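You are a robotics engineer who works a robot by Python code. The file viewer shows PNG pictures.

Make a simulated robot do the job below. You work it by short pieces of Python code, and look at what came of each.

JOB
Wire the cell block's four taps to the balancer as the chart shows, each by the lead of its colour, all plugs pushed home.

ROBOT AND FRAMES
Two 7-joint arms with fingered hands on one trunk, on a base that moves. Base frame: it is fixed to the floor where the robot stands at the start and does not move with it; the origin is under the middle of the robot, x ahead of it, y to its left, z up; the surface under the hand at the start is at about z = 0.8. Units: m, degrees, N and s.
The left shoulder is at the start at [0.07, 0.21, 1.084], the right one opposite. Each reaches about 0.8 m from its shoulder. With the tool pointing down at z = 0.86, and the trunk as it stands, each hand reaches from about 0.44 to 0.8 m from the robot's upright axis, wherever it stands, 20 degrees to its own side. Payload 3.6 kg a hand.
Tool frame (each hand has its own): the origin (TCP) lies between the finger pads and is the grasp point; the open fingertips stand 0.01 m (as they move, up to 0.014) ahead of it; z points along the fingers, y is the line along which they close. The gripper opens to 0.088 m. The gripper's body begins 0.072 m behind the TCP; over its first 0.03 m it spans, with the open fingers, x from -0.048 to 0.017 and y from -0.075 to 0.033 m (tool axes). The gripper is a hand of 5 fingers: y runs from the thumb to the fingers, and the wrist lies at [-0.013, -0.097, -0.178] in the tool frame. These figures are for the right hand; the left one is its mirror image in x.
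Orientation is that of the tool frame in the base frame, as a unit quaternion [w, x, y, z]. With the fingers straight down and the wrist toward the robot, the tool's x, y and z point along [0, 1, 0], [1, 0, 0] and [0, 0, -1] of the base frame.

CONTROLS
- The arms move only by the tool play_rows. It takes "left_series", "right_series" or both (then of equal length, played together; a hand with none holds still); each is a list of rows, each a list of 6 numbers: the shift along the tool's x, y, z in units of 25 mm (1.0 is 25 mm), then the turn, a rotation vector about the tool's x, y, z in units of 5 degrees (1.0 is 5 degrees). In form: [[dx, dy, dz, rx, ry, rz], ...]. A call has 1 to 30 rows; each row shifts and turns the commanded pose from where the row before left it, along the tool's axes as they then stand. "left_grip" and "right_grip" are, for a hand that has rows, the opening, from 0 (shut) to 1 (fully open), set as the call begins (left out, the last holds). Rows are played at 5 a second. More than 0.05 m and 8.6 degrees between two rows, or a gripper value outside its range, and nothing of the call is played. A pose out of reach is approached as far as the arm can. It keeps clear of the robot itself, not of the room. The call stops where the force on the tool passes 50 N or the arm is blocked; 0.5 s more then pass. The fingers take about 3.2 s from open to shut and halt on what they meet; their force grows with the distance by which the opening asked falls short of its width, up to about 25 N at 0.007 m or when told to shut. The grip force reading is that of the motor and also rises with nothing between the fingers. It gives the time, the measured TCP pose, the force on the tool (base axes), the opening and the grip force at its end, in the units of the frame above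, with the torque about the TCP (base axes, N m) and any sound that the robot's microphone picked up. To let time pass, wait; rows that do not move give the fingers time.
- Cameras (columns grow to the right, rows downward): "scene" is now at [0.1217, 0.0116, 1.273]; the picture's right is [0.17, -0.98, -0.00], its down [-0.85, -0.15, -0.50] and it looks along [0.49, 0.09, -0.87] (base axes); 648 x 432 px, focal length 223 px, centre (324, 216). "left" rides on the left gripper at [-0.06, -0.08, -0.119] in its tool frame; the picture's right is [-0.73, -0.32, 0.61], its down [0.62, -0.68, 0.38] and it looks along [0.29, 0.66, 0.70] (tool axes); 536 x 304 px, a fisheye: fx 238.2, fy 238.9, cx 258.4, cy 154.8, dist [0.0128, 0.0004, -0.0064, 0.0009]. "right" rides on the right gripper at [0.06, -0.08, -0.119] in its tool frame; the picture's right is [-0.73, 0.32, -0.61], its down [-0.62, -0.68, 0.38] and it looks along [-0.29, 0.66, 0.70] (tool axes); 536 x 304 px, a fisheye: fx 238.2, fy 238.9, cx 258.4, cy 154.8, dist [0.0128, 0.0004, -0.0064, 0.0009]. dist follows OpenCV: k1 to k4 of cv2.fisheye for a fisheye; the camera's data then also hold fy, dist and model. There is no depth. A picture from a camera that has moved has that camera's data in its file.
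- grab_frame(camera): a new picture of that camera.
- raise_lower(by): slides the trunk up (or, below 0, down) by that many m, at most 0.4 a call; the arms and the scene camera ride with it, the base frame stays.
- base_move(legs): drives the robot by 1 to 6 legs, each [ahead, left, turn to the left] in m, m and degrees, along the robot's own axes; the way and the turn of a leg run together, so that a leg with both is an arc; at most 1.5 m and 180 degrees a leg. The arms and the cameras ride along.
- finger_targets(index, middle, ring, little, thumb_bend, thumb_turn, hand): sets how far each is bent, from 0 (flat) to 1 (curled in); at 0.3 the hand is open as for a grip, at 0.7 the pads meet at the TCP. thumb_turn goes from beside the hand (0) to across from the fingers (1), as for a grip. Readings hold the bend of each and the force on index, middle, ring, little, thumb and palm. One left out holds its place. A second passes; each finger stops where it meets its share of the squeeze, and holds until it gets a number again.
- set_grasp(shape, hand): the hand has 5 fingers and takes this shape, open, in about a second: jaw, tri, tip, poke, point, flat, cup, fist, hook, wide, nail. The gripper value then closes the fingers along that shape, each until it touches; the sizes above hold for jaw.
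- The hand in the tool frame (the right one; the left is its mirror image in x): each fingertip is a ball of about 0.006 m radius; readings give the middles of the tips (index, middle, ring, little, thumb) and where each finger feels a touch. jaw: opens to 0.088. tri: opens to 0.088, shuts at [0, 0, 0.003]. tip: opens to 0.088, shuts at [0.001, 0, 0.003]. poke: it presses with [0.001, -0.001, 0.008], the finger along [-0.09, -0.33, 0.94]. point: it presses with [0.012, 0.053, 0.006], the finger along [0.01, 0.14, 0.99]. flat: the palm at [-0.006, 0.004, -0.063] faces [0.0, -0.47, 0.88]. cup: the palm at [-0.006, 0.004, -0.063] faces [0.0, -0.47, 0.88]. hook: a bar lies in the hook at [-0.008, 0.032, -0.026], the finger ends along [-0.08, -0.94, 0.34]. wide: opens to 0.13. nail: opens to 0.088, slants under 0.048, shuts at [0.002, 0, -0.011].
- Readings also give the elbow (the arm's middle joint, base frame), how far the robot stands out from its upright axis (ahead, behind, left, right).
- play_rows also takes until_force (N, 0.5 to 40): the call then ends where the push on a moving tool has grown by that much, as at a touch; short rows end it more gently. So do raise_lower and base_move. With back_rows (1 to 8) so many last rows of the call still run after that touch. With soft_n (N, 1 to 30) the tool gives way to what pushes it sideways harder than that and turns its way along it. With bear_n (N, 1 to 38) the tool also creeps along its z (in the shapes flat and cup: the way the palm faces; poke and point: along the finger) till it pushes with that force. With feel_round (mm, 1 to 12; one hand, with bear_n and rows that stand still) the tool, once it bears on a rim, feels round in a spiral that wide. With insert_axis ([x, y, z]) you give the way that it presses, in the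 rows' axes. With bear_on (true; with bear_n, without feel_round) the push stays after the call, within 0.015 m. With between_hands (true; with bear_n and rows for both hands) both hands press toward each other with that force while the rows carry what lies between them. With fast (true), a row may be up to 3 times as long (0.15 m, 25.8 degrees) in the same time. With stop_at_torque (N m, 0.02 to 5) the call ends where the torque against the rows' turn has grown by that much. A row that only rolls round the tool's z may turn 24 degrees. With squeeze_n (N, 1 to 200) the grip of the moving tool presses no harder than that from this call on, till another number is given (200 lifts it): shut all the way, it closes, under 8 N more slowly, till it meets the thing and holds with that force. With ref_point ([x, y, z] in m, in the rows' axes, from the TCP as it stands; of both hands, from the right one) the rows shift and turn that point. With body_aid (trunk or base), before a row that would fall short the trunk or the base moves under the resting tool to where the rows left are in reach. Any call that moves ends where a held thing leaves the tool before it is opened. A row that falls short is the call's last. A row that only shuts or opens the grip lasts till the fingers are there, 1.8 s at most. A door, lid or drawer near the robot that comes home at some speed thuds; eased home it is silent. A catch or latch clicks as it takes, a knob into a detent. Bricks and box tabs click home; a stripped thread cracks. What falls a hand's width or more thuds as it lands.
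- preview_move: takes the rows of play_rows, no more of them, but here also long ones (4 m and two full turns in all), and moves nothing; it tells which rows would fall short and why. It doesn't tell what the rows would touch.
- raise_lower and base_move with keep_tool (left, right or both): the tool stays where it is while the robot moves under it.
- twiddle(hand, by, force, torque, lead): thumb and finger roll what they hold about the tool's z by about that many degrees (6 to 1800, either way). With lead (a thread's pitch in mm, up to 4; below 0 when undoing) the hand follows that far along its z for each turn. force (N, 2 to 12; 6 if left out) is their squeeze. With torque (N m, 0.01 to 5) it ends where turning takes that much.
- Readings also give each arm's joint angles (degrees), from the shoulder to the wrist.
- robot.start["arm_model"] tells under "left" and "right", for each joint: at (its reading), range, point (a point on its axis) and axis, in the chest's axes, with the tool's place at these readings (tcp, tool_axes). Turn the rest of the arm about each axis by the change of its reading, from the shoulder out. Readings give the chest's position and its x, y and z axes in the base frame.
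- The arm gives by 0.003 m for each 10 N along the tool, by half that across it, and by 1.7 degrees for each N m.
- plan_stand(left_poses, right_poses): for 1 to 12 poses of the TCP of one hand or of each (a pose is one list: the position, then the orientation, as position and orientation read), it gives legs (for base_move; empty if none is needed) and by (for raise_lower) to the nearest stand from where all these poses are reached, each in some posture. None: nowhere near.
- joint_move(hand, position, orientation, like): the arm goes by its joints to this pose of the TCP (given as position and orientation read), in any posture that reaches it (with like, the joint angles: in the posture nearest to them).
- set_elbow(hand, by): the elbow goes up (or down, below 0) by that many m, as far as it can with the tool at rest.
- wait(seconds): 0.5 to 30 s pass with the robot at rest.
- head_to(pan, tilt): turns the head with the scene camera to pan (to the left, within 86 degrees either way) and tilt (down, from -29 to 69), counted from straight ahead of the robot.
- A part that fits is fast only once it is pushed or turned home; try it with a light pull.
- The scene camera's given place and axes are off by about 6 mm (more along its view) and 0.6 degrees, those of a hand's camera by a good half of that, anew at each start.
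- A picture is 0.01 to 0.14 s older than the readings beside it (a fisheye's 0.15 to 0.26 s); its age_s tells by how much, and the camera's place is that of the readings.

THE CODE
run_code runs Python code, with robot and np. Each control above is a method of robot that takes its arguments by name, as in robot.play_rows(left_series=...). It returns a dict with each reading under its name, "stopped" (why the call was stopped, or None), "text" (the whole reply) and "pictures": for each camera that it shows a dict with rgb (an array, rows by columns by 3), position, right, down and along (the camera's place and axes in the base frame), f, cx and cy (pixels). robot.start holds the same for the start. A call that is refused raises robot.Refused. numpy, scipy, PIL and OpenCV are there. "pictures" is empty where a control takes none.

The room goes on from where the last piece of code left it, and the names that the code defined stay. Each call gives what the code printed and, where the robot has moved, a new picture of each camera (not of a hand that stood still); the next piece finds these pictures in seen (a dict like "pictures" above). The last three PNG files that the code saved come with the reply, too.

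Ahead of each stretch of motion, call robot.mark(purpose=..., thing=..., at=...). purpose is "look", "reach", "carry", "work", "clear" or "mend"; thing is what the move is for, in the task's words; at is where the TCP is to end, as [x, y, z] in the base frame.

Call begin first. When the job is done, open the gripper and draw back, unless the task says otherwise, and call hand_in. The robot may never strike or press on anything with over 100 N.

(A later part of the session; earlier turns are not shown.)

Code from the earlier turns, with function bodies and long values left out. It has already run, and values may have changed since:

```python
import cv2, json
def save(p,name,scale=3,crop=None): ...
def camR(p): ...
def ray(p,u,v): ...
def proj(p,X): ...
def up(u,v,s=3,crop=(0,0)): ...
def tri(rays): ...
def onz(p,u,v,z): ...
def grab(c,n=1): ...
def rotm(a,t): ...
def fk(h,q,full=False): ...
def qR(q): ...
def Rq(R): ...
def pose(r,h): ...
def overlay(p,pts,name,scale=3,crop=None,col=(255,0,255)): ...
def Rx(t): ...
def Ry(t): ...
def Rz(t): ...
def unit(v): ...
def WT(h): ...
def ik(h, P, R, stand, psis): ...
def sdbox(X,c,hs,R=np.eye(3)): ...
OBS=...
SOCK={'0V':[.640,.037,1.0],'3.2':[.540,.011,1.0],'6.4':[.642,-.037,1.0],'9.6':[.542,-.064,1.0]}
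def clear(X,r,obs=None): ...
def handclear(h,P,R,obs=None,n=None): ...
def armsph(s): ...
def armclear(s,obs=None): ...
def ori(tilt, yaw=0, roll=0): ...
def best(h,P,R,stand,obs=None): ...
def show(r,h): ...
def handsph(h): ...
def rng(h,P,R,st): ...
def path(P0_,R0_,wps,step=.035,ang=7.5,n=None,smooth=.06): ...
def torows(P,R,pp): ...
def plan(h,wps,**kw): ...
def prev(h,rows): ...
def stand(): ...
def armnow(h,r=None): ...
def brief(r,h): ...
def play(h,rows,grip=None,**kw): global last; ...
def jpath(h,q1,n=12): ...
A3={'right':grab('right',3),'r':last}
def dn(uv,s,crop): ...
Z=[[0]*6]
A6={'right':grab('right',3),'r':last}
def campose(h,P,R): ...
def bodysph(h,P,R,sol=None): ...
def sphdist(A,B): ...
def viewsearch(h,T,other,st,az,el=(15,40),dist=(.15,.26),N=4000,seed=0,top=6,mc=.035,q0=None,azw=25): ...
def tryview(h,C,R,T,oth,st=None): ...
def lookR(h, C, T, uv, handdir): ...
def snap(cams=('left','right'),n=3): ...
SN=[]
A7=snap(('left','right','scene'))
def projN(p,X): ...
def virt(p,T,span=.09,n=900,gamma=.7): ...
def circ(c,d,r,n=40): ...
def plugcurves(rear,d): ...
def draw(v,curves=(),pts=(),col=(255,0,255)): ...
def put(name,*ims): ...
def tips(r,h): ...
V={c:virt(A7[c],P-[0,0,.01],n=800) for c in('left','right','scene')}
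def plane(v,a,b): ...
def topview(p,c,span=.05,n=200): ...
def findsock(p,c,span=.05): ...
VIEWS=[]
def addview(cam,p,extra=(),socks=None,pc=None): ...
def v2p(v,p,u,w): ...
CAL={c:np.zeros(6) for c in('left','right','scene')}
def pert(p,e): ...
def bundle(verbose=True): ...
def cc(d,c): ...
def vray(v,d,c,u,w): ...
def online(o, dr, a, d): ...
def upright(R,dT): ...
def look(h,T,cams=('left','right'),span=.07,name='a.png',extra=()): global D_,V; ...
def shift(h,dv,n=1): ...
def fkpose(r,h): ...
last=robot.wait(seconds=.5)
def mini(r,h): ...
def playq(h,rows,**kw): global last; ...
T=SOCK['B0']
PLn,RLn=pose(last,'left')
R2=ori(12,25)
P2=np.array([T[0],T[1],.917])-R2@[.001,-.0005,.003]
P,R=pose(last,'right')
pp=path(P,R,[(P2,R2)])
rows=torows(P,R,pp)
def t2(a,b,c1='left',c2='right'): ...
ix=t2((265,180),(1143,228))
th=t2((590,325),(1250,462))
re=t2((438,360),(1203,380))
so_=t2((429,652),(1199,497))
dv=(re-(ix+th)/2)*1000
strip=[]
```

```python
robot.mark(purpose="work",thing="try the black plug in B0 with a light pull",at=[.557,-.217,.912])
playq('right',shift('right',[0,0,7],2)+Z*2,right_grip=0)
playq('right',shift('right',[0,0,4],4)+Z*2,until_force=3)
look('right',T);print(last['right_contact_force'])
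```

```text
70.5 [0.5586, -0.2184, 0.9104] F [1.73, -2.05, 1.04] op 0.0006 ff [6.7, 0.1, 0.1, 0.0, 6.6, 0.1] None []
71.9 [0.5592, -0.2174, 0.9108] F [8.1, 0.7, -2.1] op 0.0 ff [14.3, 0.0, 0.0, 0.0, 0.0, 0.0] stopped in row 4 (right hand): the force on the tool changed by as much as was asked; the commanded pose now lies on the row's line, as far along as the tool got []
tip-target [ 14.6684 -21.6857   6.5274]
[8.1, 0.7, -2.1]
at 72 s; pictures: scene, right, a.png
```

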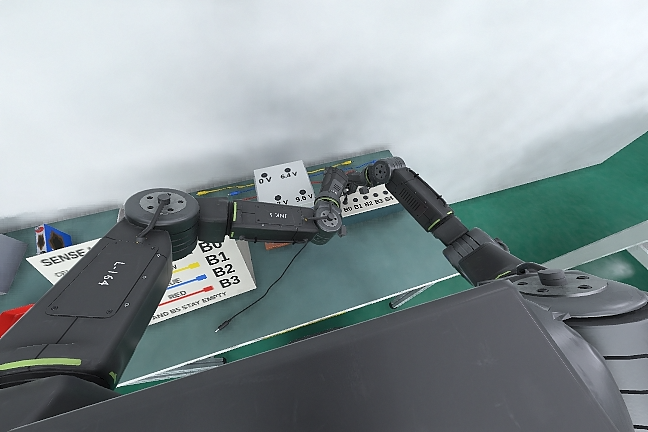

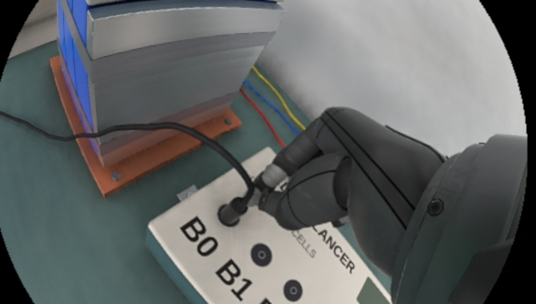

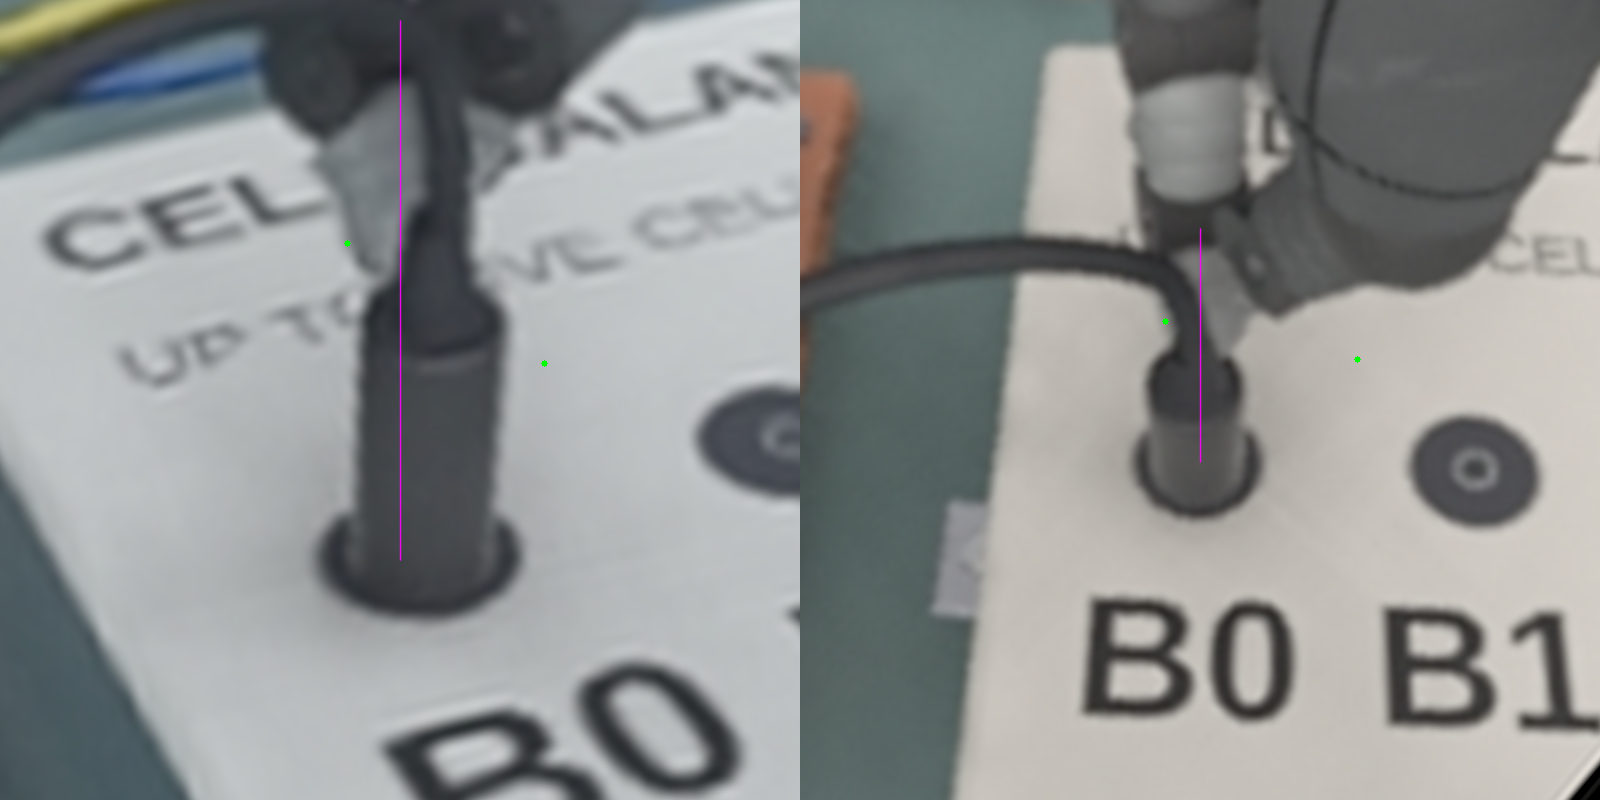

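```python
robot.mark(purpose="clear",thing="the black plug in B0",at=[.565,-.235,.94])
playq('right',shift('right',[6,-5,4],3)+Z+shift('right',[5,-15,30],2)+Z,right_grip=.28)
D_=snap(('left','right','scene'))
save(D_['scene'],'a.png',6,(170,170,420,370));put('b.png',virt(cc(D_,'left'),T+[0,0,.02],n=600)['rgb'],virt(cc(D_,'right'),T+[0,0,.02],n=600)['rgb'])
print(addview('left',D_['left'],socks=['B1','B2','B3','B4'],pc=cc(D_,'left')),addview('right',D_['right'],socks=['B1','B2','B3','B4'],pc=cc(D_,'right')))
```

```text
73.8 [0.5676, -0.2358, 0.9457] F [0.3, 0.7, -0.8] op 0.0242 ff [0.0, 0.0, 0.0, 0.1, 0.0, 0.1] None []
['B1', 'B2', 'B3', 'B4'] ['B1', 'B2']
at 74 s; pictures: scene, right, a.png, b.png
```

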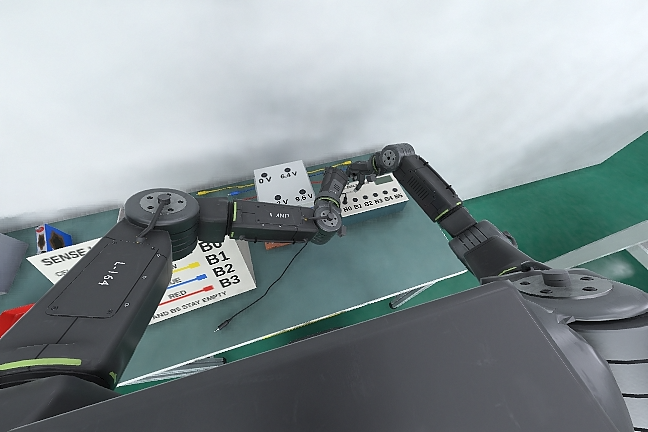

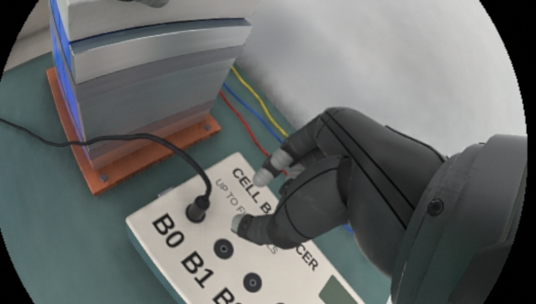

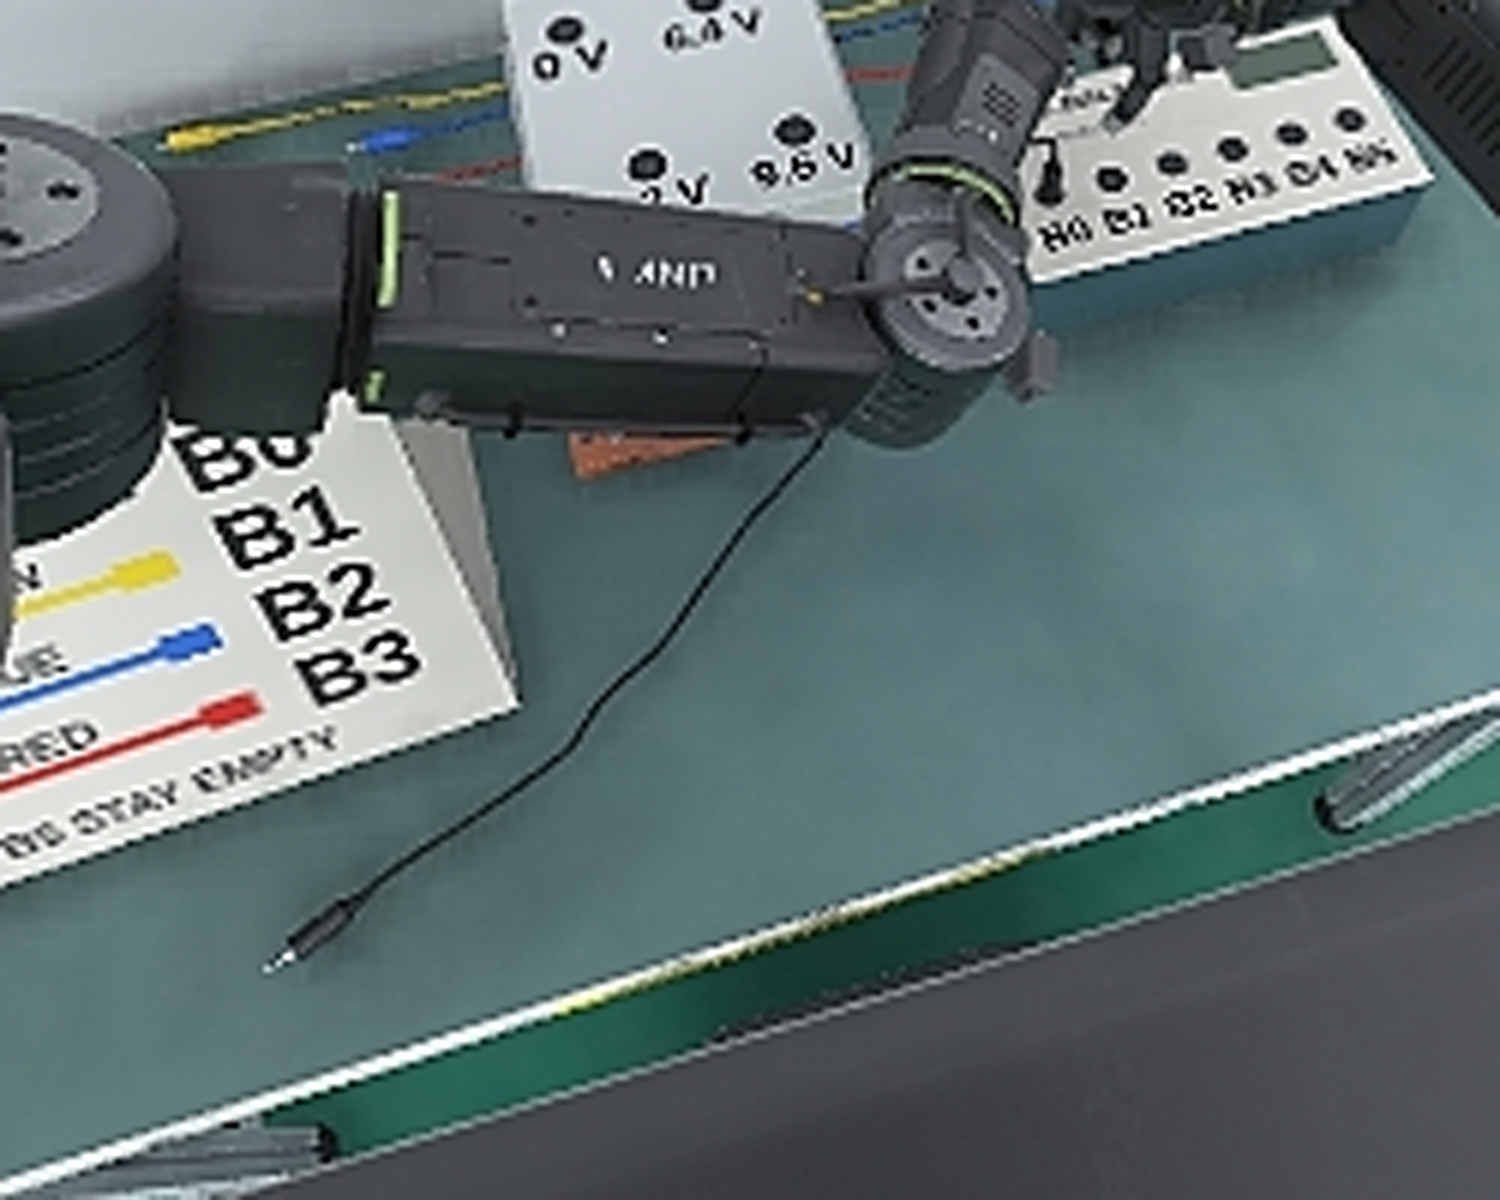

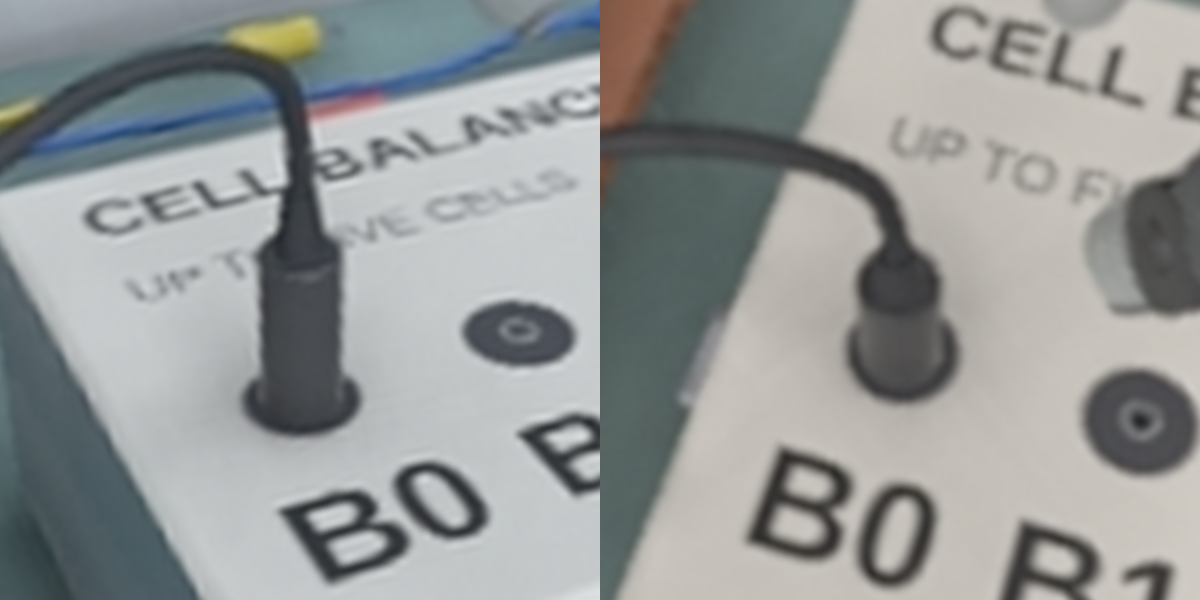

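```python
s_=cc(D_,'scene');a=onz(s_,*up(345,912,6,(170,170)),.806);b=onz(s_,*up(266,969,6,(170,170)),.806);dd=unit(b-a);print(a,b,dd)
yawp=np.degrees(np.arctan2(-dd[0],dd[1]));Pk=a+dd*.008+[0,0,.004];print(yawp)
def rng(h,P,R,st):
    so=ik(h,np.array(P),R,st,range(-90,121,15))
    for sg in(-1,1):print('    ',[(s['psi'],int(s['q'][5]),int(s['mg']),int(armclear(s)[0]*1000)) for s in so if s['q'][5]*sg>0])
for h in('right','left'):
  for tilt in(35,45):
    R=ori(tilt,yawp,-8);print(h,tilt,handclear(h,Pk,R,{'chart':OBS['chart']}),best(h,Pk,R,stand()));rng(h,Pk,R,stand())
for st in(stand(),(.15,0,0,1.3)):
 for k in('0V','9.6'):
  for yaw in(30,60,90,120):
    R=ori(-50,yaw);P=SOCK[k]+[0,0,.03];print(st[0],k,'B',yaw,best('right',P,R,st));rng('right',P,R,st)
```

```text
[0.2784 0.2371 0.806 ] [0.2626 0.2753 0.806 ] [-0.3828  0.9239  0.    ]
22.504252534698196
right 35 (0.027, 'chart', 12) (0, array([ 25.,  -4., -90.,  71.,   5., -36.,  87.]), 19, (0.108, 'table', 0))
     [(-60, -38, 6, 109), (-45, -38, 11, 114), (-30, -37, 15, 113), (-15, -37, 18, 113), (0, -36, 19, 108), (15, -35, 18, 104), (30, -34, 15, 101), (45, -34, 11, 99), (60, -33, 6, 98)]
     []
right 45 (0.022, 'chart', 12) (0, array([ 25.,  -1., -90.,  69.,   5., -24.,  93.]), 22, (0.087, 'table', 0))
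     [(-75, -35, 2, 77), (-60, -32, 8, 81), (-45, -30, 14, 86), (-30, -27, 18, 92), (-15, -25, 20, 95), (0, -24, 21, 87), (15, -23, 20, 80), (30, -24, 18, 76), (45, -26, 14, 74)]
     [(-60, 32, 4, 81), (-45, 30, 2, 86), (-30, 27, 0, 92), (60, 29, 2, 75)]
left 35 (0.035, 'chart', 15) (-90, array([ -27.,   -7.,   -9.,  107.,  127.,   71., -154.]), 10, (0.113, 'table', 0))
     [(-90, -70, 10, 113), (-75, -80, 0, 113)]
     [(-90, 70, 10, 113), (-75, 80, 0, 113)]
left 45 (0.033, 'chart', 15) (-90, array([ -24.,   -9.,  -11.,  101.,  116.,   74., -154.]), 7, (0.092, 'table', 0))
     [(-90, -73, 7, 92)]
     [(-90, 73, 7, 92)]
0.0042 0V B 30 (40, array([  86.,  -11., -123.,   59., -141.,   70., -130.]), 11, (0.057, 'chart', 1))
     [(-60, -71, 5, 43), (-45, -75, 5, 44), (-30, -78, 2, 45), (-15, -79, 1, 47), (0, -78, 2, 50), (15, -76, 4, 53), (30, -73, 7, 55), (45, -68, 10, 58), (60, -63, 5, 61)]
     [(-45, 75, 0, 44), (15, 76, 4, 53), (30, 73, 7, 55), (45, 68, 10, 58), (60, 63, 5, 61)]
0.0042 0V B 60 (30, array([  86.,    7., -117.,   80.,   19.,  -51.,   39.]), 30, (0.093, 'block', 0))
     [(-90, -51, 1, 102), (-75, -54, 10, 101), (-60, -56, 18, 100), (-45, -57, 23, 100), (-30, -58, 22, 97), (-15, -57, 23, 95), (0, -56, 24, 93), (15, -54, 26, 93), (30, -51, 29, 93), (45, -47, 18, 94), (60, -43, 6, 96)]
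     [(-90, 51, 1, 102), (30, 51, 3, 93), (45, 47, 6, 94), (60, 43, 6, 96)]
0.0042 0V B 90 (-20, array([ 55.,  19., -70.,  81.,  40., -34., -43.]), 42, (0.106, 'block', 2))
     [(-90, -59, 9, 91), (-75, -54, 18, 90), (-60, -49, 26, 92), (-45, -44, 33, 96), (-30, -37, 39, 102), (-15, -31, 43, 104), (0, -25, 44, 98), (15, -20, 41, 92), (30, -16, 27, 89), (45, -16, 13, 94), (60, -20, 1, 104)]
     [(-90, 59, 7, 91), (-75, 54, 12, 90), (-60, 49, 17, 92), (-45, 44, 21, 96), (-30, 37, 23, 102), (-15, 31, 23, 104), (0, 25, 14, 98), (60, 20, 1, 104)]
0.0042 0V B 120 (-10, array([ 66.,  20., -80.,  63., -63.,  37.,  57.]), 43, (0.095, 'block', 0))
     [(-90, -76, 4, 86), (-75, -70, 10, 89), (-60, -62, 18, 95), (-45, -55, 25, 96), (-30, -47, 33, 96), (-15, -39, 41, 95), (0, -32, 34, 94), (15, -27, 10, 92)]
     [(-90, 76, 4, 86), (-75, 70, 10, 89), (-60, 62, 18, 95), (-45, 55, 25, 96), (-30, 47, 33, 96), (-15, 39, 41, 95), (0, 32, 42, 94), (15, 27, 41, 92), (30, 25, 26, 91), (45, 27, 11, 92)]
0.0042 9.6 B 30 (-80, array([ 12., -12., -29., 103., -44., -73., -23.]), 8, (0.134, 'block', 0))
     [(-90, -67, 4, 134), (-75, -75, 5, 133), (60, -77, 3, 142)]
     [(-90, 67, 4, 134), (-75, 75, 5, 133), (60, 77, 3, 142)]
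0.0042 9.6 B 60 (-80, array([  7.,  -3., -22., 114.,  -8., -63., -56.]), 18, (0.15, 'block', 2))
     [(-90, -61, 11, 149), (-75, -63, 17, 149), (-60, -64, 16, 148), (-45, -66, 14, 148), (-30, -66, 14, 148), (-15, -66, 14, 146), (0, -66, 14, 145), (15, -65, 15, 143), (30, -64, 16, 143), (45, -62, 11, 143), (60, -60, 0, 143)]
     []
0.0042 9.6 B 90 (10, array([  75.,   46., -104.,  112.,   12.,  -27.,    6.]), 32, (0.137, 'block', 0))
     [(-90, -72, 8, 138), (-75, -65, 15, 140), (-60, -58, 22, 142), (-45, -50, 30, 145), (-30, -42, 32, 148), (-15, -35, 32, 144), (0, -29, 32, 140), (15, -26, 32, 136), (30, -26, 17, 134), (45, -30, 3, 136)]
     [(-90, 72, 8, 138), (-75, 65, 15, 140), (-60, 58, 21, 142), (-45, 50, 22, 145), (-30, 42, 21, 148), (-15, 35, 16, 144), (0, 29, 3, 140), (45, 30, 3, 136)]
0.0042 9.6 B 120 (0, array([ 67.,  47., -90.,  97., -60.,  26.,  60.]), 47, (0.142, 'block', 0))
     [(-60, -70, 10, 143), (-45, -59, 21, 144), (-30, -48, 32, 144), (-15, -37, 43, 144), (0, -26, 44, 142), (15, -18, 14, 140), (45, -23, 1, 144)]
     [(-60, 70, 10, 143), (-45, 59, 21, 144), (-30, 48, 32, 144), (-15, 37, 43, 144), (0, 26, 47, 142), (15, 18, 35, 140), (30, 16, 16, 140), (45, 23, 1, 144)]
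0.15 0V B 30 (70, array([ 110.,  -18., -134.,   98., -123.,   81., -100.]), 0, (0.071, 'chart', 1))
     [(75, -77, 2, 72)]
     [(75, 77, 2, 72)]
0.15 0V B 60 (60, array([ 107.,   -1., -133.,  114.,   25.,  -71.,   70.]), 10, (0.098, 'block', 0))
     [(-90, -65, 2, 87), (-75, -71, 9, 76), (-60, -76, 4, 64), (-45, -80, 0, 52), (30, -80, 0, 93), (45, -76, 4, 95), (60, -71, 9, 98), (75, -65, 6, 101)]
     [(-90, 65, 2, 87), (-75, 71, 8, 76), (-60, 76, 4, 64), (45, 76, 4, 95), (60, 71, 9, 98), (75, 65, 6, 101)]
0.15 0V B 90 (30, array([  92.,   25., -120.,  118.,    5.,  -45.,   34.]), 26, (0.089, 'block', 0))
     [(-90, -73, 7, 66), (-75, -70, 10, 58), (-60, -66, 14, 57), (-45, -61, 19, 67), (-30, -57, 23, 81), (-15, -53, 25, 96), (0, -49, 25, 92), (15, -46, 25, 89), (30, -44, 25, 89), (45, -44, 14, 91), (60, -45, 4, 96)]
     [(-75, 70, 0, 58), (-60, 66, 2, 57), (-45, 61, 3, 67), (-30, 57, 3, 81), (-15, 53, 2, 96)]
0.15 0V B 120 (10, array([  79.,   37., -102.,  109., -105.,   16.,  117.]), 35, (0.114, 'block', 1))
     [(-75, -80, 0, 49), (-60, -70, 10, 69), (-45, -59, 21, 89), (-30, -47, 33, 102), (-15, -36, 35, 109), (0, -24, 35, 113), (15, -12, 35, 112), (30, -2, 22, 91), (45, -12, 8, 111)]
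     [(-75, 80, 0, 49), (-60, 70, 10, 69), (-45, 59, 21, 89), (-30, 47, 33, 102), (-15, 36, 35, 109), (0, 24, 35, 113), (15, 12, 35, 112), (45, 12, 8, 111)]
0.15 9.6 B 30 (-90, array([-18., -18., -40., 130., 119.,  72., 146.]), 5, (0.135, 'block', 1))
     [(-90, -71, 4, 135)]
     [(-90, 71, 4, 135)]
0.15 9.6 B 60 (-60, array([ -6.,  12., -40., 142., 160.,  77., 141.]), 2, (0.141, 'table', 9))
     [(-90, -66, 1, 149), (-75, -71, 1, 145), (-60, -76, 1, 141)]
     [(-90, 66, 1, 149), (-75, 71, 1, 145), (-60, 76, 1, 141)]
0.15 9.6 B 90 (40, array([ 104.,   39., -144.,  143.,  -17.,  -54.,   49.]), 1, (0.134, 'block', 0))
     [(-90, -79, 0, 135), (-75, -73, 0, 137), (-60, -67, 0, 139), (-45, -60, 0, 142), (-30, -55, 0, 145), (-15, -51, 0, 141), (0, -49, 0, 138), (15, -49, 0, 135), (30, -51, 0, 134)]
     [(-90, 79, 0, 135), (-75, 73, 0, 137), (-60, 67, 0, 139), (-45, 60, 0, 142), (-30, 55, 0, 145)]
0.15 9.6 B 120 (20, array([  97.,   58., -130.,  132.,   25.,   -5.,  -18.]), 12, (0.142, 'block', 0))
     [(-60, -74, 6, 141), (-45, -61, 11, 147), (-30, -48, 11, 148), (-15, -34, 11, 149), (0, -21, 11, 151), (15, -8, 11, 147), (30, -8, 4, 143), (45, -21, 3, 148)]
     [(-60, 74, 6, 141), (-45, 61, 11, 147), (-30, 48, 11, 148), (-15, 34, 11, 149), (0, 21, 11, 151), (15, 8, 11, 147), (30, 8, 4, 143), (45, 21, 3, 148)]
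at 74 s; pictures: none, as the robot has not moved
```

```python
# drop views that were taken before the hand had settled
VIEWS[:]=[v for v in VIEWS if not any(v[1] is x for x in(A7['left'],A7['right'],A6['right'],A3['right']))]
for i in(8,9): print(addview('right',SN[i]['right'],socks=['B1','B2','B3'],pc=cc(SN[i],'right')))
print(addview('left',SN[3]['left'],socks=['B1','B2','B3'],pc=cc(SN[3],'left')))
bundle()
Ri=ori(-45,80);Pi=SOCK['0V']+[0,0,.035]
sol=[s for s in ik('right',Pi,Ri,stand(),[0]) if s['q'][5]<0][0]
oth=bodysph('right',Pi,Ri,sol)
vs=viewsearch('left',SOCK['0V']+[0,0,.01],oth,stand(),-70,el=(20,45),dist=(.17,.28),N=15000,mc=.05,top=12,azw=25)
```

```text
[]
['B1', 'B2']
['B1']
left [0.  0.  0.  0.1] [-0.2 -0.1 -0.1  0.   0.  -0.7]
right [0.  0.  0.  0.  0.  0.  0.  0.  0.1] [-0.2  0.1 -0.  -0.5 -0.4 -0.7]
left [0. 0. 0. 0.] [-0.1 -0.1 -0.2  0.1  0.1 -0.6]
right [0.1 0.  0.  0.1 0.  0.  0.  0.  0. ] [-0.3  0.1 -0.  -0.4 -0.4 -0.6]
scene [0.1 0.1 0.  0.  0.  0.1 0.  0.  0.1 0. ] [ 0.1 -0.2 -0.1  0.9  0.3 -0. ]
scene [0.1 0.1 0.1 0.  0.  0.  0. ] [-0.   0.1  0.1 -0.2 -0.1  0. ]
scene [0.1 0.  0.1 0.  0.1 0.  0.1 0. ] [-0.1  0.1 -0.1 -0.7 -0.1  0.2]
right [0.1 0.7] [ 0.6 -0.5  0.2  0.7  0.9  0. ]
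right [0.2 1.4] [-0.2 -0.  -0.1  0.1 -0.2  0.1]
left [0.1 0.1 0.1 0.1] [ 0.4 -0.2  0.1 -0.   0.6  0.5]
right [0. 0.] [-0.  -0.1 -0.   0.2 -0.  -0. ]
right [0.1 0.1] [ 0.1  0.3 -0.1 -0.6  0.3  0.5]
left [0.] [-0.1  0.3  0.2 -0.5 -0.4  0.5]
{'left': array([ 0.6, -2.7, -0.3, -2.8,  2. , -1.8]), 'right': array([-1.2, -0.8, -1. , -3.7,  1.2, -4.2]), 'scene': array([ -0.5,  -4.8, -10.1,   0.5,   4.1,   4.5])}
{'B0': array([ 0.555 , -0.2149,  0.8759]), 'B1': array([ 0.5561, -0.2548,  0.8759]), 'B2': array([ 0.5571, -0.2947,  0.8759]), 'B3': array([ 0.5582, -0.3346,  0.8759]), 'B4': array([ 0.5592, -0.3745,  0.8759]), 'B5': array([ 0.5602, -0.4144,  0.8759]), '0V': array([0.6379, 0.0367, 1.0062]), '3.2': array([0.5387, 0.0092, 1.0062]), '6.4': array([ 0.6398, -0.0381,  1.0062]), '9.6': array([ 0.5406, -0.0656,  1.0062]), 'p0': array([ 0.2781, -0.2964,  0.806 ])}
[1.5 1.2 1.3 3.5 3.9 3.4 0.9 0.9 1.2 2.7 2.8 2.6 1.8 2.  1.7 3.2 2.8 2.6 1.  0.9 1.3 0.1 0.2 1.2 1.  1.  0.9 1.1 1.  0.9 0.9 1. ]
3.46 [0.7132 0.1366 1.1004] [ 0.6882 -0.0229 -0.7251] [  89.   37. -115.   77.  -34.  -10.   98.] 0.05 0.082 0.067 0.183 -60 35 430 54
3.54 [0.6648 0.1703 1.0466] [ 0.2367 -0.1087 -0.9655] [  90.   40. -116.   84.   37.  -27.   74.] 0.071 0.064 0.074 0.189 -50 43 434 101
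3.57 [0.6936 0.1688 1.0732] [ 0.4097  0.1292 -0.903 ] [  91.   36. -115.   81.   31.  -27.   56.] 0.066 0.08 0.079 0.183 -52 42 437 54
3.71 [0.6934 0.1583 1.0514] [ 0.3201  0.0115 -0.9473] [  89.   35. -115.   76.   43.  -21.   52.] 0.065 0.072 0.072 0.174 -54 42 431 75
3.77 [0.6648 0.1703 1.0466] [ 0.2367 -0.1087 -0.9655] [ 73.  43. -90.  84.  41. -35.  54.] 0.071 0.068 0.074 0.189 -50 43 434 101
3.82 [0.6185 0.195  1.0054] [-0.051  -0.2072 -0.977 ] [  89.   41. -117.   84.   64.  -34.   69.] 0.053 0.062 0.092 0.194 -54 39 437 57
3.82 [0.6185 0.195  1.0054] [-0.051  -0.2072 -0.977 ] [ 72.  45. -90.  84.  57. -46.  59.] 0.053 0.065 0.092 0.194 -54 39 437 57
3.86 [0.6936 0.1688 1.0732] [ 0.4097  0.1292 -0.903 ] [ 76.  39. -90.  81.  35. -35.  34.] 0.066 0.084 0.079 0.183 -52 42 437 54
3.87 [0.7128 0.1223 1.1063] [ 0.7007 -0.1026 -0.706 ] [  89.   36. -115.   77.  -58.  -11.  124.] 0.05 0.09 0.062 0.177 -58 36 446 83
3.93 [0.6529 0.2022 1.0832] [ 0.4819  0.0396 -0.8753] [  95.   48. -121.   95.    8.  -27.   80.] 0.056 0.069 0.101 0.23 -49 32 422 54
3.94 [0.6556 0.1996 1.0371] [ 0.2123 -0.0617 -0.9753] [  91.   43. -118.   84.   43.  -24.   63.] 0.059 0.061 0.1 0.206 -54 35 426 51
3.94 [0.7128 0.1223 1.1063] [ 0.7007 -0.1026 -0.706 ] [ 74.  39. -90.  77.  16.  -5.  34.] 0.05 0.064 0.062 0.177 -58 36 446 83
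at 74 s; pictures: none, as the robot has not moved
```

```python
PLv,RL=tryview('left',(.51,.17,1.18),ori(0,-22,22),SOCK['0V'],oth)
p=campose('left',PLv,RL);print([proj(p,SOCK[k]).round() for k in('0V','3.2','6.4','9.6')])
Rk=ori(42,yawp,-8);Ppre=Pk+[-.005,-.01,.055]
def both(wl,wr,n):
    pl=path(*pose(last,'left'),wl,n=n);pr=path(*pose(last,'right'),wr,n=n)
    print('L',min(handclear('left',*p) for p in pl),'R',min(handclear('right',*p) for p in pr),'between',[round(sphdist(bodysph('left',*a),bodysph('right',*b)),2) for a,b in zip(pl,pr)])
    rl,rr=torows(*pose(last,'left'),pl),torows(*pose(last,'right'),pr)
    print('max',[(round(max(np.linalg.norm(r[:3]) for r in x)*.025,3),round(max(np.linalg.norm(r[3:]) for r in x)*5,1)) for x in(rl,rr)])
    print(robot.preview_move(left_series=rl,right_series=rr)['text']);return rl,rr
rl=plan('left',[([.55,-.10,1.11],pose(last,'left')[1]),([.60,.08,1.14],RL),(PLv,RL)]);prev('left',rl)
rr=plan('right',[([.54,-.27,.985],ori(15,20)),([.42,-.2,.98],ori(25,20)),([.31,.02,.92],Rk),(Ppre,Rk)]);prev('right',rr)
```

```text
[0.6422 0.1807 1.0992] px [424. 130.] D 0.254 (0.098, 'chart', 0) other 0.078 (-20, array([ 55.,  48., -59.,  96.,  43., -40.,  30.]), 41, (0.108, 'chart', 1))
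[array([424., 130.]), array([524., 126.]), array([447.,  82.]), array([530.,  71.])]
rows 14 hand clearance (0.046, 'block', 14)
every row is in reach
left fingertips at the last pose, as now bent (base frame): [[0.663, 0.172, 1.105], [0.629, 0.194, 1.136], [0.629, 0.209, 1.141], [0.629, 0.218, 1.146], [0.625, 0.188, 1.089]]
rows 21 hand clearance (0.056, 'chart', 12)
every row is in reach
right fingertips at the last pose, as now bent (base frame): [[0.288, 0.243, 0.859], [0.285, 0.205, 0.889], [0.287, 0.19, 0.885], [0.29, 0.179, 0.883], [0.254, 0.229, 0.864]]
at 74 s; pictures: scene
```

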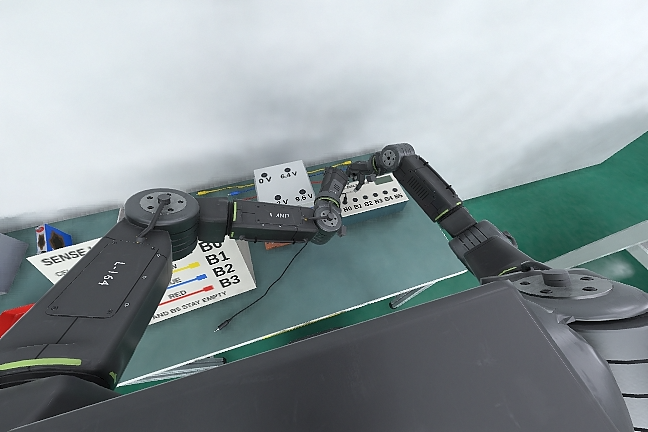

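```python
robot.mark(purpose="reach",thing="the black lead's free plug",at=[float(x) for x in Pk])
RR=Z*4+rr+Z*2;LL=rl+Z*(len(RR)-len(rl))
last=robot.play_rows(left_series=LL,right_series=RR);brief(last,'left');brief(last,'right')
D_=snap(('left','right','scene'))
def top(d,c,X,span=.1,name='a.png',pts=(),gamma=.6):
    global TV
    p=cc(d,c);im,G=topview(p,X,span=span,n=1000);im=(255*(np.clip(im,0,255)/255)**gamma).astype(np.uint8).copy();TV=(np.array(X,float),span)
    for q in pts:cv2.circle(im,(int(round(499.5-(q[1]-X[1])/span*1000)),int(round(499.5-(q[0]-X[0])/span*1000))),3,(255,0,255),-1)
    put(name,im)
def tp(u,v): X,span=TV;return X+np.array([-(v-499.5),-(u-499.5),0])*span/1000
top(D_,'right',[.275,.245,.8057])
```

```text
t 80.1 left P [0.6421 0.1814 1.0993] F [-0.3, 0.0, -0.7] open 0.03 grip 0.1 ff [0.0, 0.1, 0.0, 0.1, 0.0, 0.0] q [80.9, 51.4, -96.2, 95.9, 36.6, -28.4, 55.0] chest [0.0029, 0.0009, 1.3333] arm (0.101, 'chart', 0) stopped None
   > left_mean force: [-0.16, 0.05, -0.08]
   > right_mean force: [-0.22, 0.4, -0.12]
   > left joints allow a turn about the tool's z of: [10.0, -160.0]
   > right joints allow a turn about the tool's z of: [10.0, -100.0]
t 80.1 right P [0.2733 0.2355 0.8629] F [0.7, -0.2, 1.0] open 0.0242 grip 0.1 ff [0.0, 0.0, 0.0, 0.0, 0.0, 0.0] q [3.3, -3.1, -60.4, 85.6, 9.8, -42.5, 51.6] chest [0.0029, 0.0009, 1.3333] arm (0.142, 'chart', 0) stopped None
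   > left_mean force: [-0.16, 0.05, -0.08]
   > right_mean force: [-0.22, 0.4, -0.12]
   > left joints allow a turn about the tool's z of: [10.0, -160.0]
   > right joints allow a turn about the tool's z of: [10.0, -100.0]
at 80 s; pictures: scene, right, left, a.png
```

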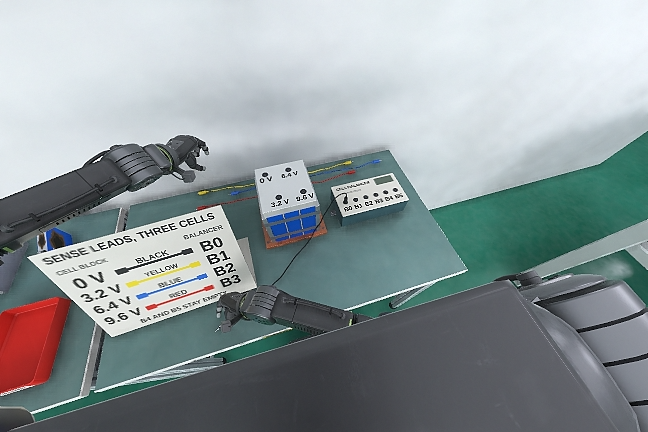

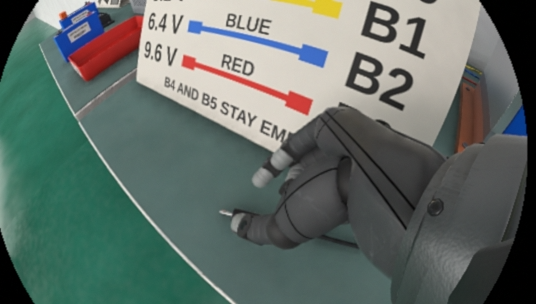

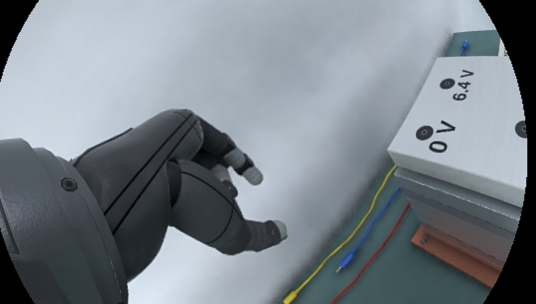

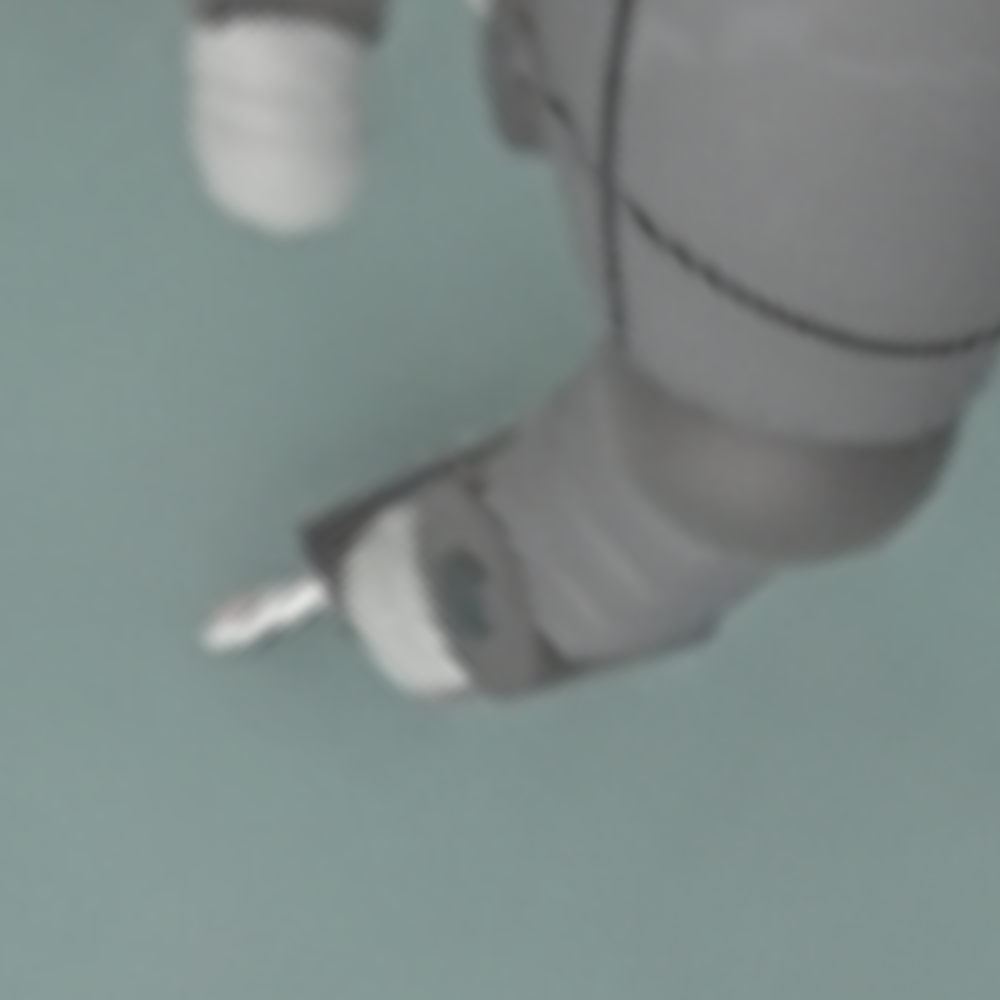

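```python
print(addview('left',D_['left'],socks=['0V','6.4'],pc=cc(D_,'left')))
fr=tp(328,585);dd=unit(tp(303,527)-tp(515,432));yawp=np.degrees(np.arctan2(-dd[0],dd[1]));Rk=ori(42,yawp,-8)
PIN=np.array([.0007,-.0005,.003])
G=fr-dd*.019;Pk=G-Rk@PIN;print(fr,dd,yawp,Pk)
play('right',plan('right',[(Pk+[0,0,.012],Rk)],n=3)+Z*2)
D_=snap(('right',));P,R=pose(last,'right');g=P+R@PIN;print(g)
top(D_,'right',[.275,.245,.8057],pts=[G,g,fr])
```

```text
['0V', '6.4']
[0.2665 0.2621 0.8057] [-0.4089  0.9126  0.    ] 24.137781459383664 [0.2759 0.2428 0.8074]
rows 3 hand clearance (0.015, 'table', 18)
t 81.2 right P [0.277  0.2418 0.8207] F [0.4, -0.2, 0.6] open 0.0242 grip 0.0 ff [0.0, 0.1, 0.1, 0.0, 0.0, 0.1] q [12.6, -2.4, -71.3, 73.1, 12.6, -31.8, 61.5] chest [0.0033, 0.001, 1.3334] arm (0.113, 'chart', 0) stopped None
   > left_mean force: [-0.03, -0.36, 0.3]
   > right_mean force: [0.37, 0.81, -0.47]
   > right joints allow a turn about the tool's z of: [10.0, -70.0]
[0.2753 0.2438 0.819 ]
at 81 s; pictures: scene, right, a.png
```

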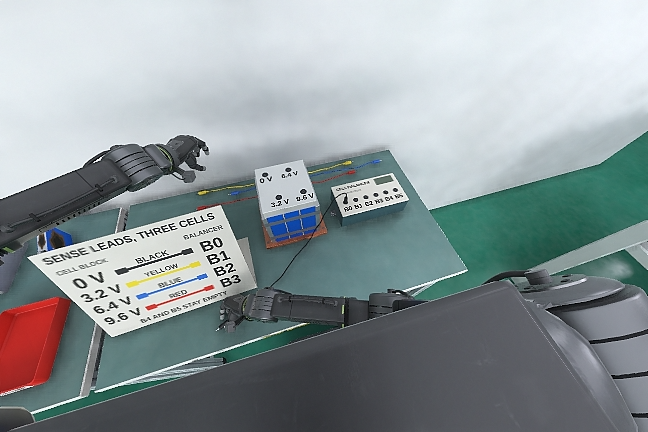

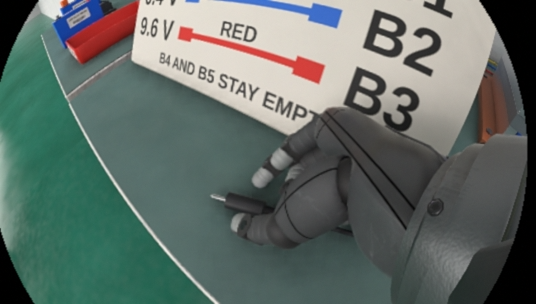

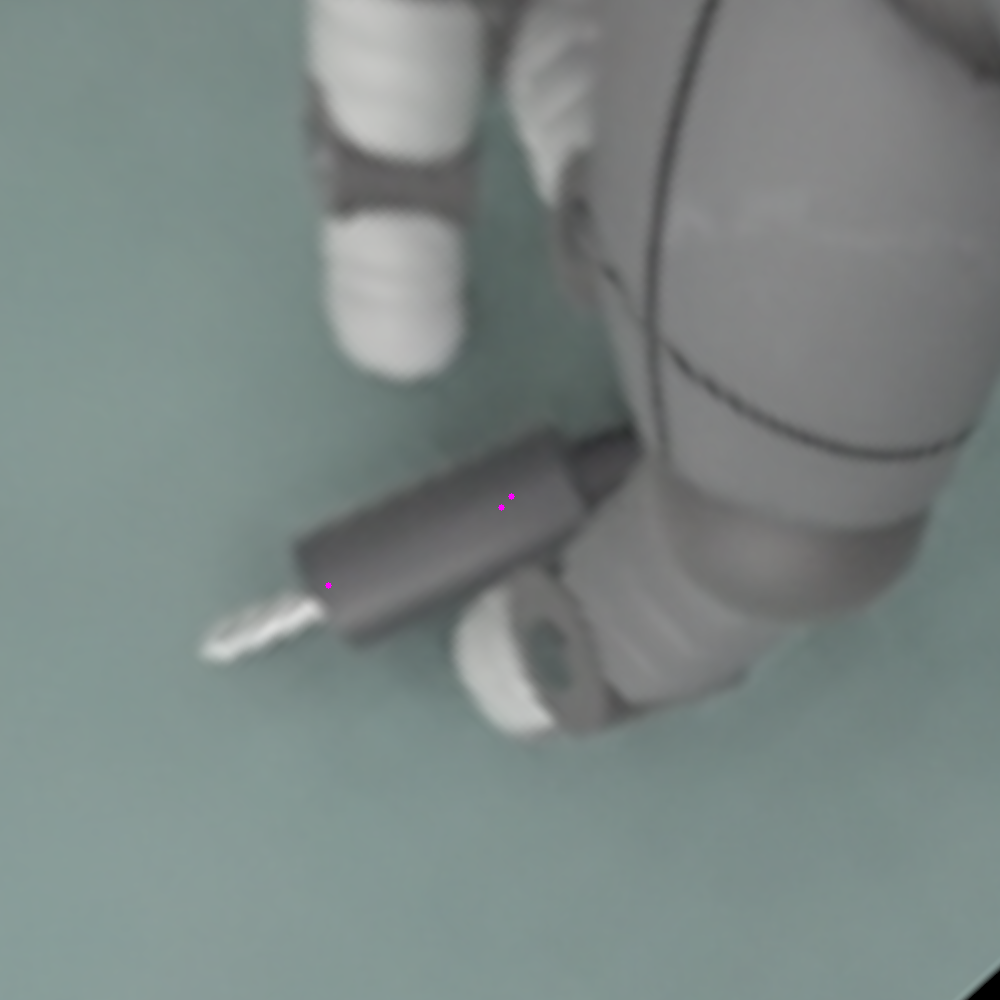

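```python
play('right',shift('right',[-1.8,1.5,-6],2)+shift('right',[0,0,-10],8),until_force=2.5);print(last['right_fingertips']);print(tips(last,'right'))
```

```text
t 83.0 right P [0.2746 0.2435 0.813 ] F [-0.3, 0.2, 2.2] open 0.0247 grip 0.1 ff [0.9, 0.1, 0.0, 0.0, 0.0, 0.0] q [16.7, -2.1, -77.6, 70.5, 10.7, -29.1, 70.3] chest [0.0029, 0.0012, 1.3336] arm (0.104, 'table', 1) stopped stopped in row 7 (right hand): the force on the tool changed by as much as was asked; the commanded pose now lies on the row's line, as far along as the tool got
   > right_touch: [[-0.0044, 0.0185, 0.0089], -, -, -, -]
   > right joints allow a turn about the tool's z of: [10.0, -60.0]
   > stopped in row 7 (right hand): the force on the tool changed by as much as was asked; the commanded pose now lies on the row's line, as far along as the tool got
[[-0.0002, 0.0179, 0.0033], [-0.0074, -0.003, -0.039], [-0.0209, -0.0056, -0.0464], [-0.0313, -0.0073, -0.052], [0.0004, -0.0192, 0.0031]]
[array([0.2897, 0.2524, 0.808 ]), array([0.256 , 0.2379, 0.8136])]
at 83 s; pictures: scene, right
```

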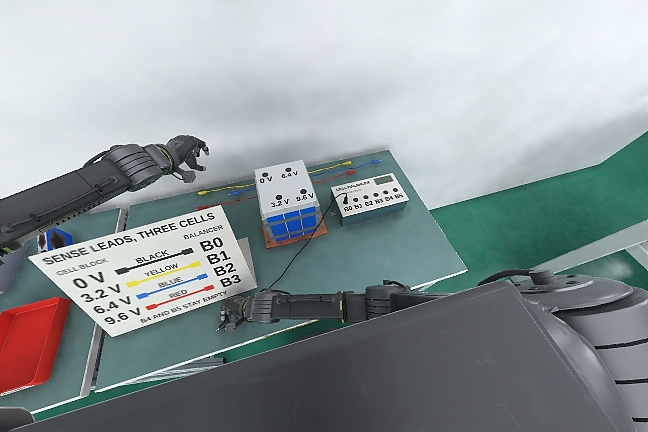

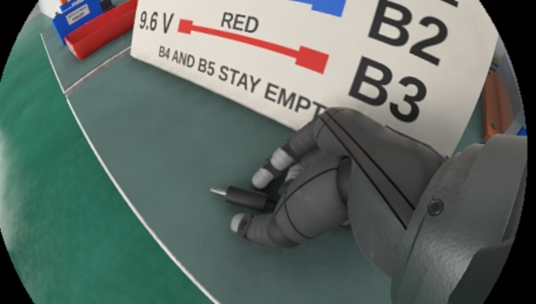

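```python
P,R=pose(last,'right');Rk=ori(42,yawp,-3.5)
playq('right',torows(P,R,path(P,R,[(P+[0,0,-.0035],Rk)],n=3))+Z*2,right_grip=.165);print(tips(last,'right'),last.get('right_touch'))
```

```text
84.5 [0.2741, 0.2425, 0.8097] F [0.36, -0.93, 2.96] op 0.0147 ff [2.0, 0.0, 0.0, 0.0, 1.7, 0.0] None []
[array([0.2822, 0.249 , 0.8072]), array([0.2625, 0.2393, 0.8099])] [[-0.0002, 0.0071, 0.0045], None, None, None, [-0.0004, -0.0063, 0.0031]]
at 85 s; pictures: scene, right
```

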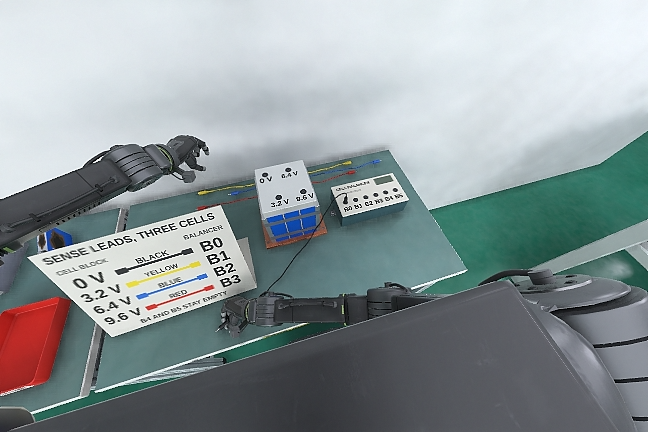

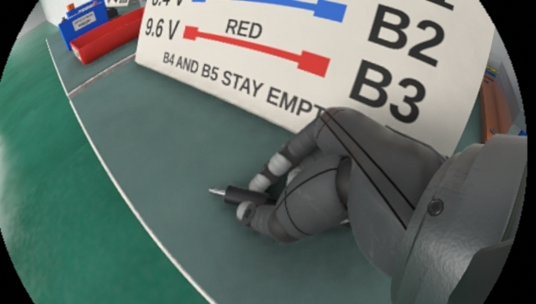

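```python
playq('right',shift('right',[0,0,-2.5])+Z*2);print(tips(last,'right'),last.get('right_touch'))
playq('right',Z*4,right_grip=0);print(tips(last,'right'),last.get('right_touch'),last['right_fingertips'])
D_=snap(('right',));save(D_['right'],'a.png',10,(195,145,305,255))
```

```text
85.8 [0.2746, 0.2424, 0.8093] F [1.41, -0.52, 7.65] op 0.0128 ff [10.1, 0.0, 0.0, 0.1, 2.8, 0.0] None []
[array([0.2819, 0.2493, 0.8071]), array([0.263 , 0.2392, 0.8094])] [[-0.002, 0.0101, 0.0073], None, None, None, [-0.0002, -0.006, 0.0038]]
87.0 [0.2755, 0.2435, 0.809] F [1.4, 0.04, 8.54] op 0.0107 ff [26.4, 0.0, 0.0, 0.0, 23.5, 0.1] None []
[array([0.2828, 0.2504, 0.8068]), array([0.267 , 0.2415, 0.8101])] [[-0.0006, 0.0085, 0.0031], None, None, None, [0.0008, -0.0052, 0.0023]] [[0.0013, 0.0096, 0.0034], [-0.0063, -0.003, -0.0493], [-0.0203, -0.0046, -0.0538], [-0.0309, -0.0057, -0.0592], [0.0016, -0.0086, 0.0007]]
at 87 s; pictures: scene, right, a.png
```

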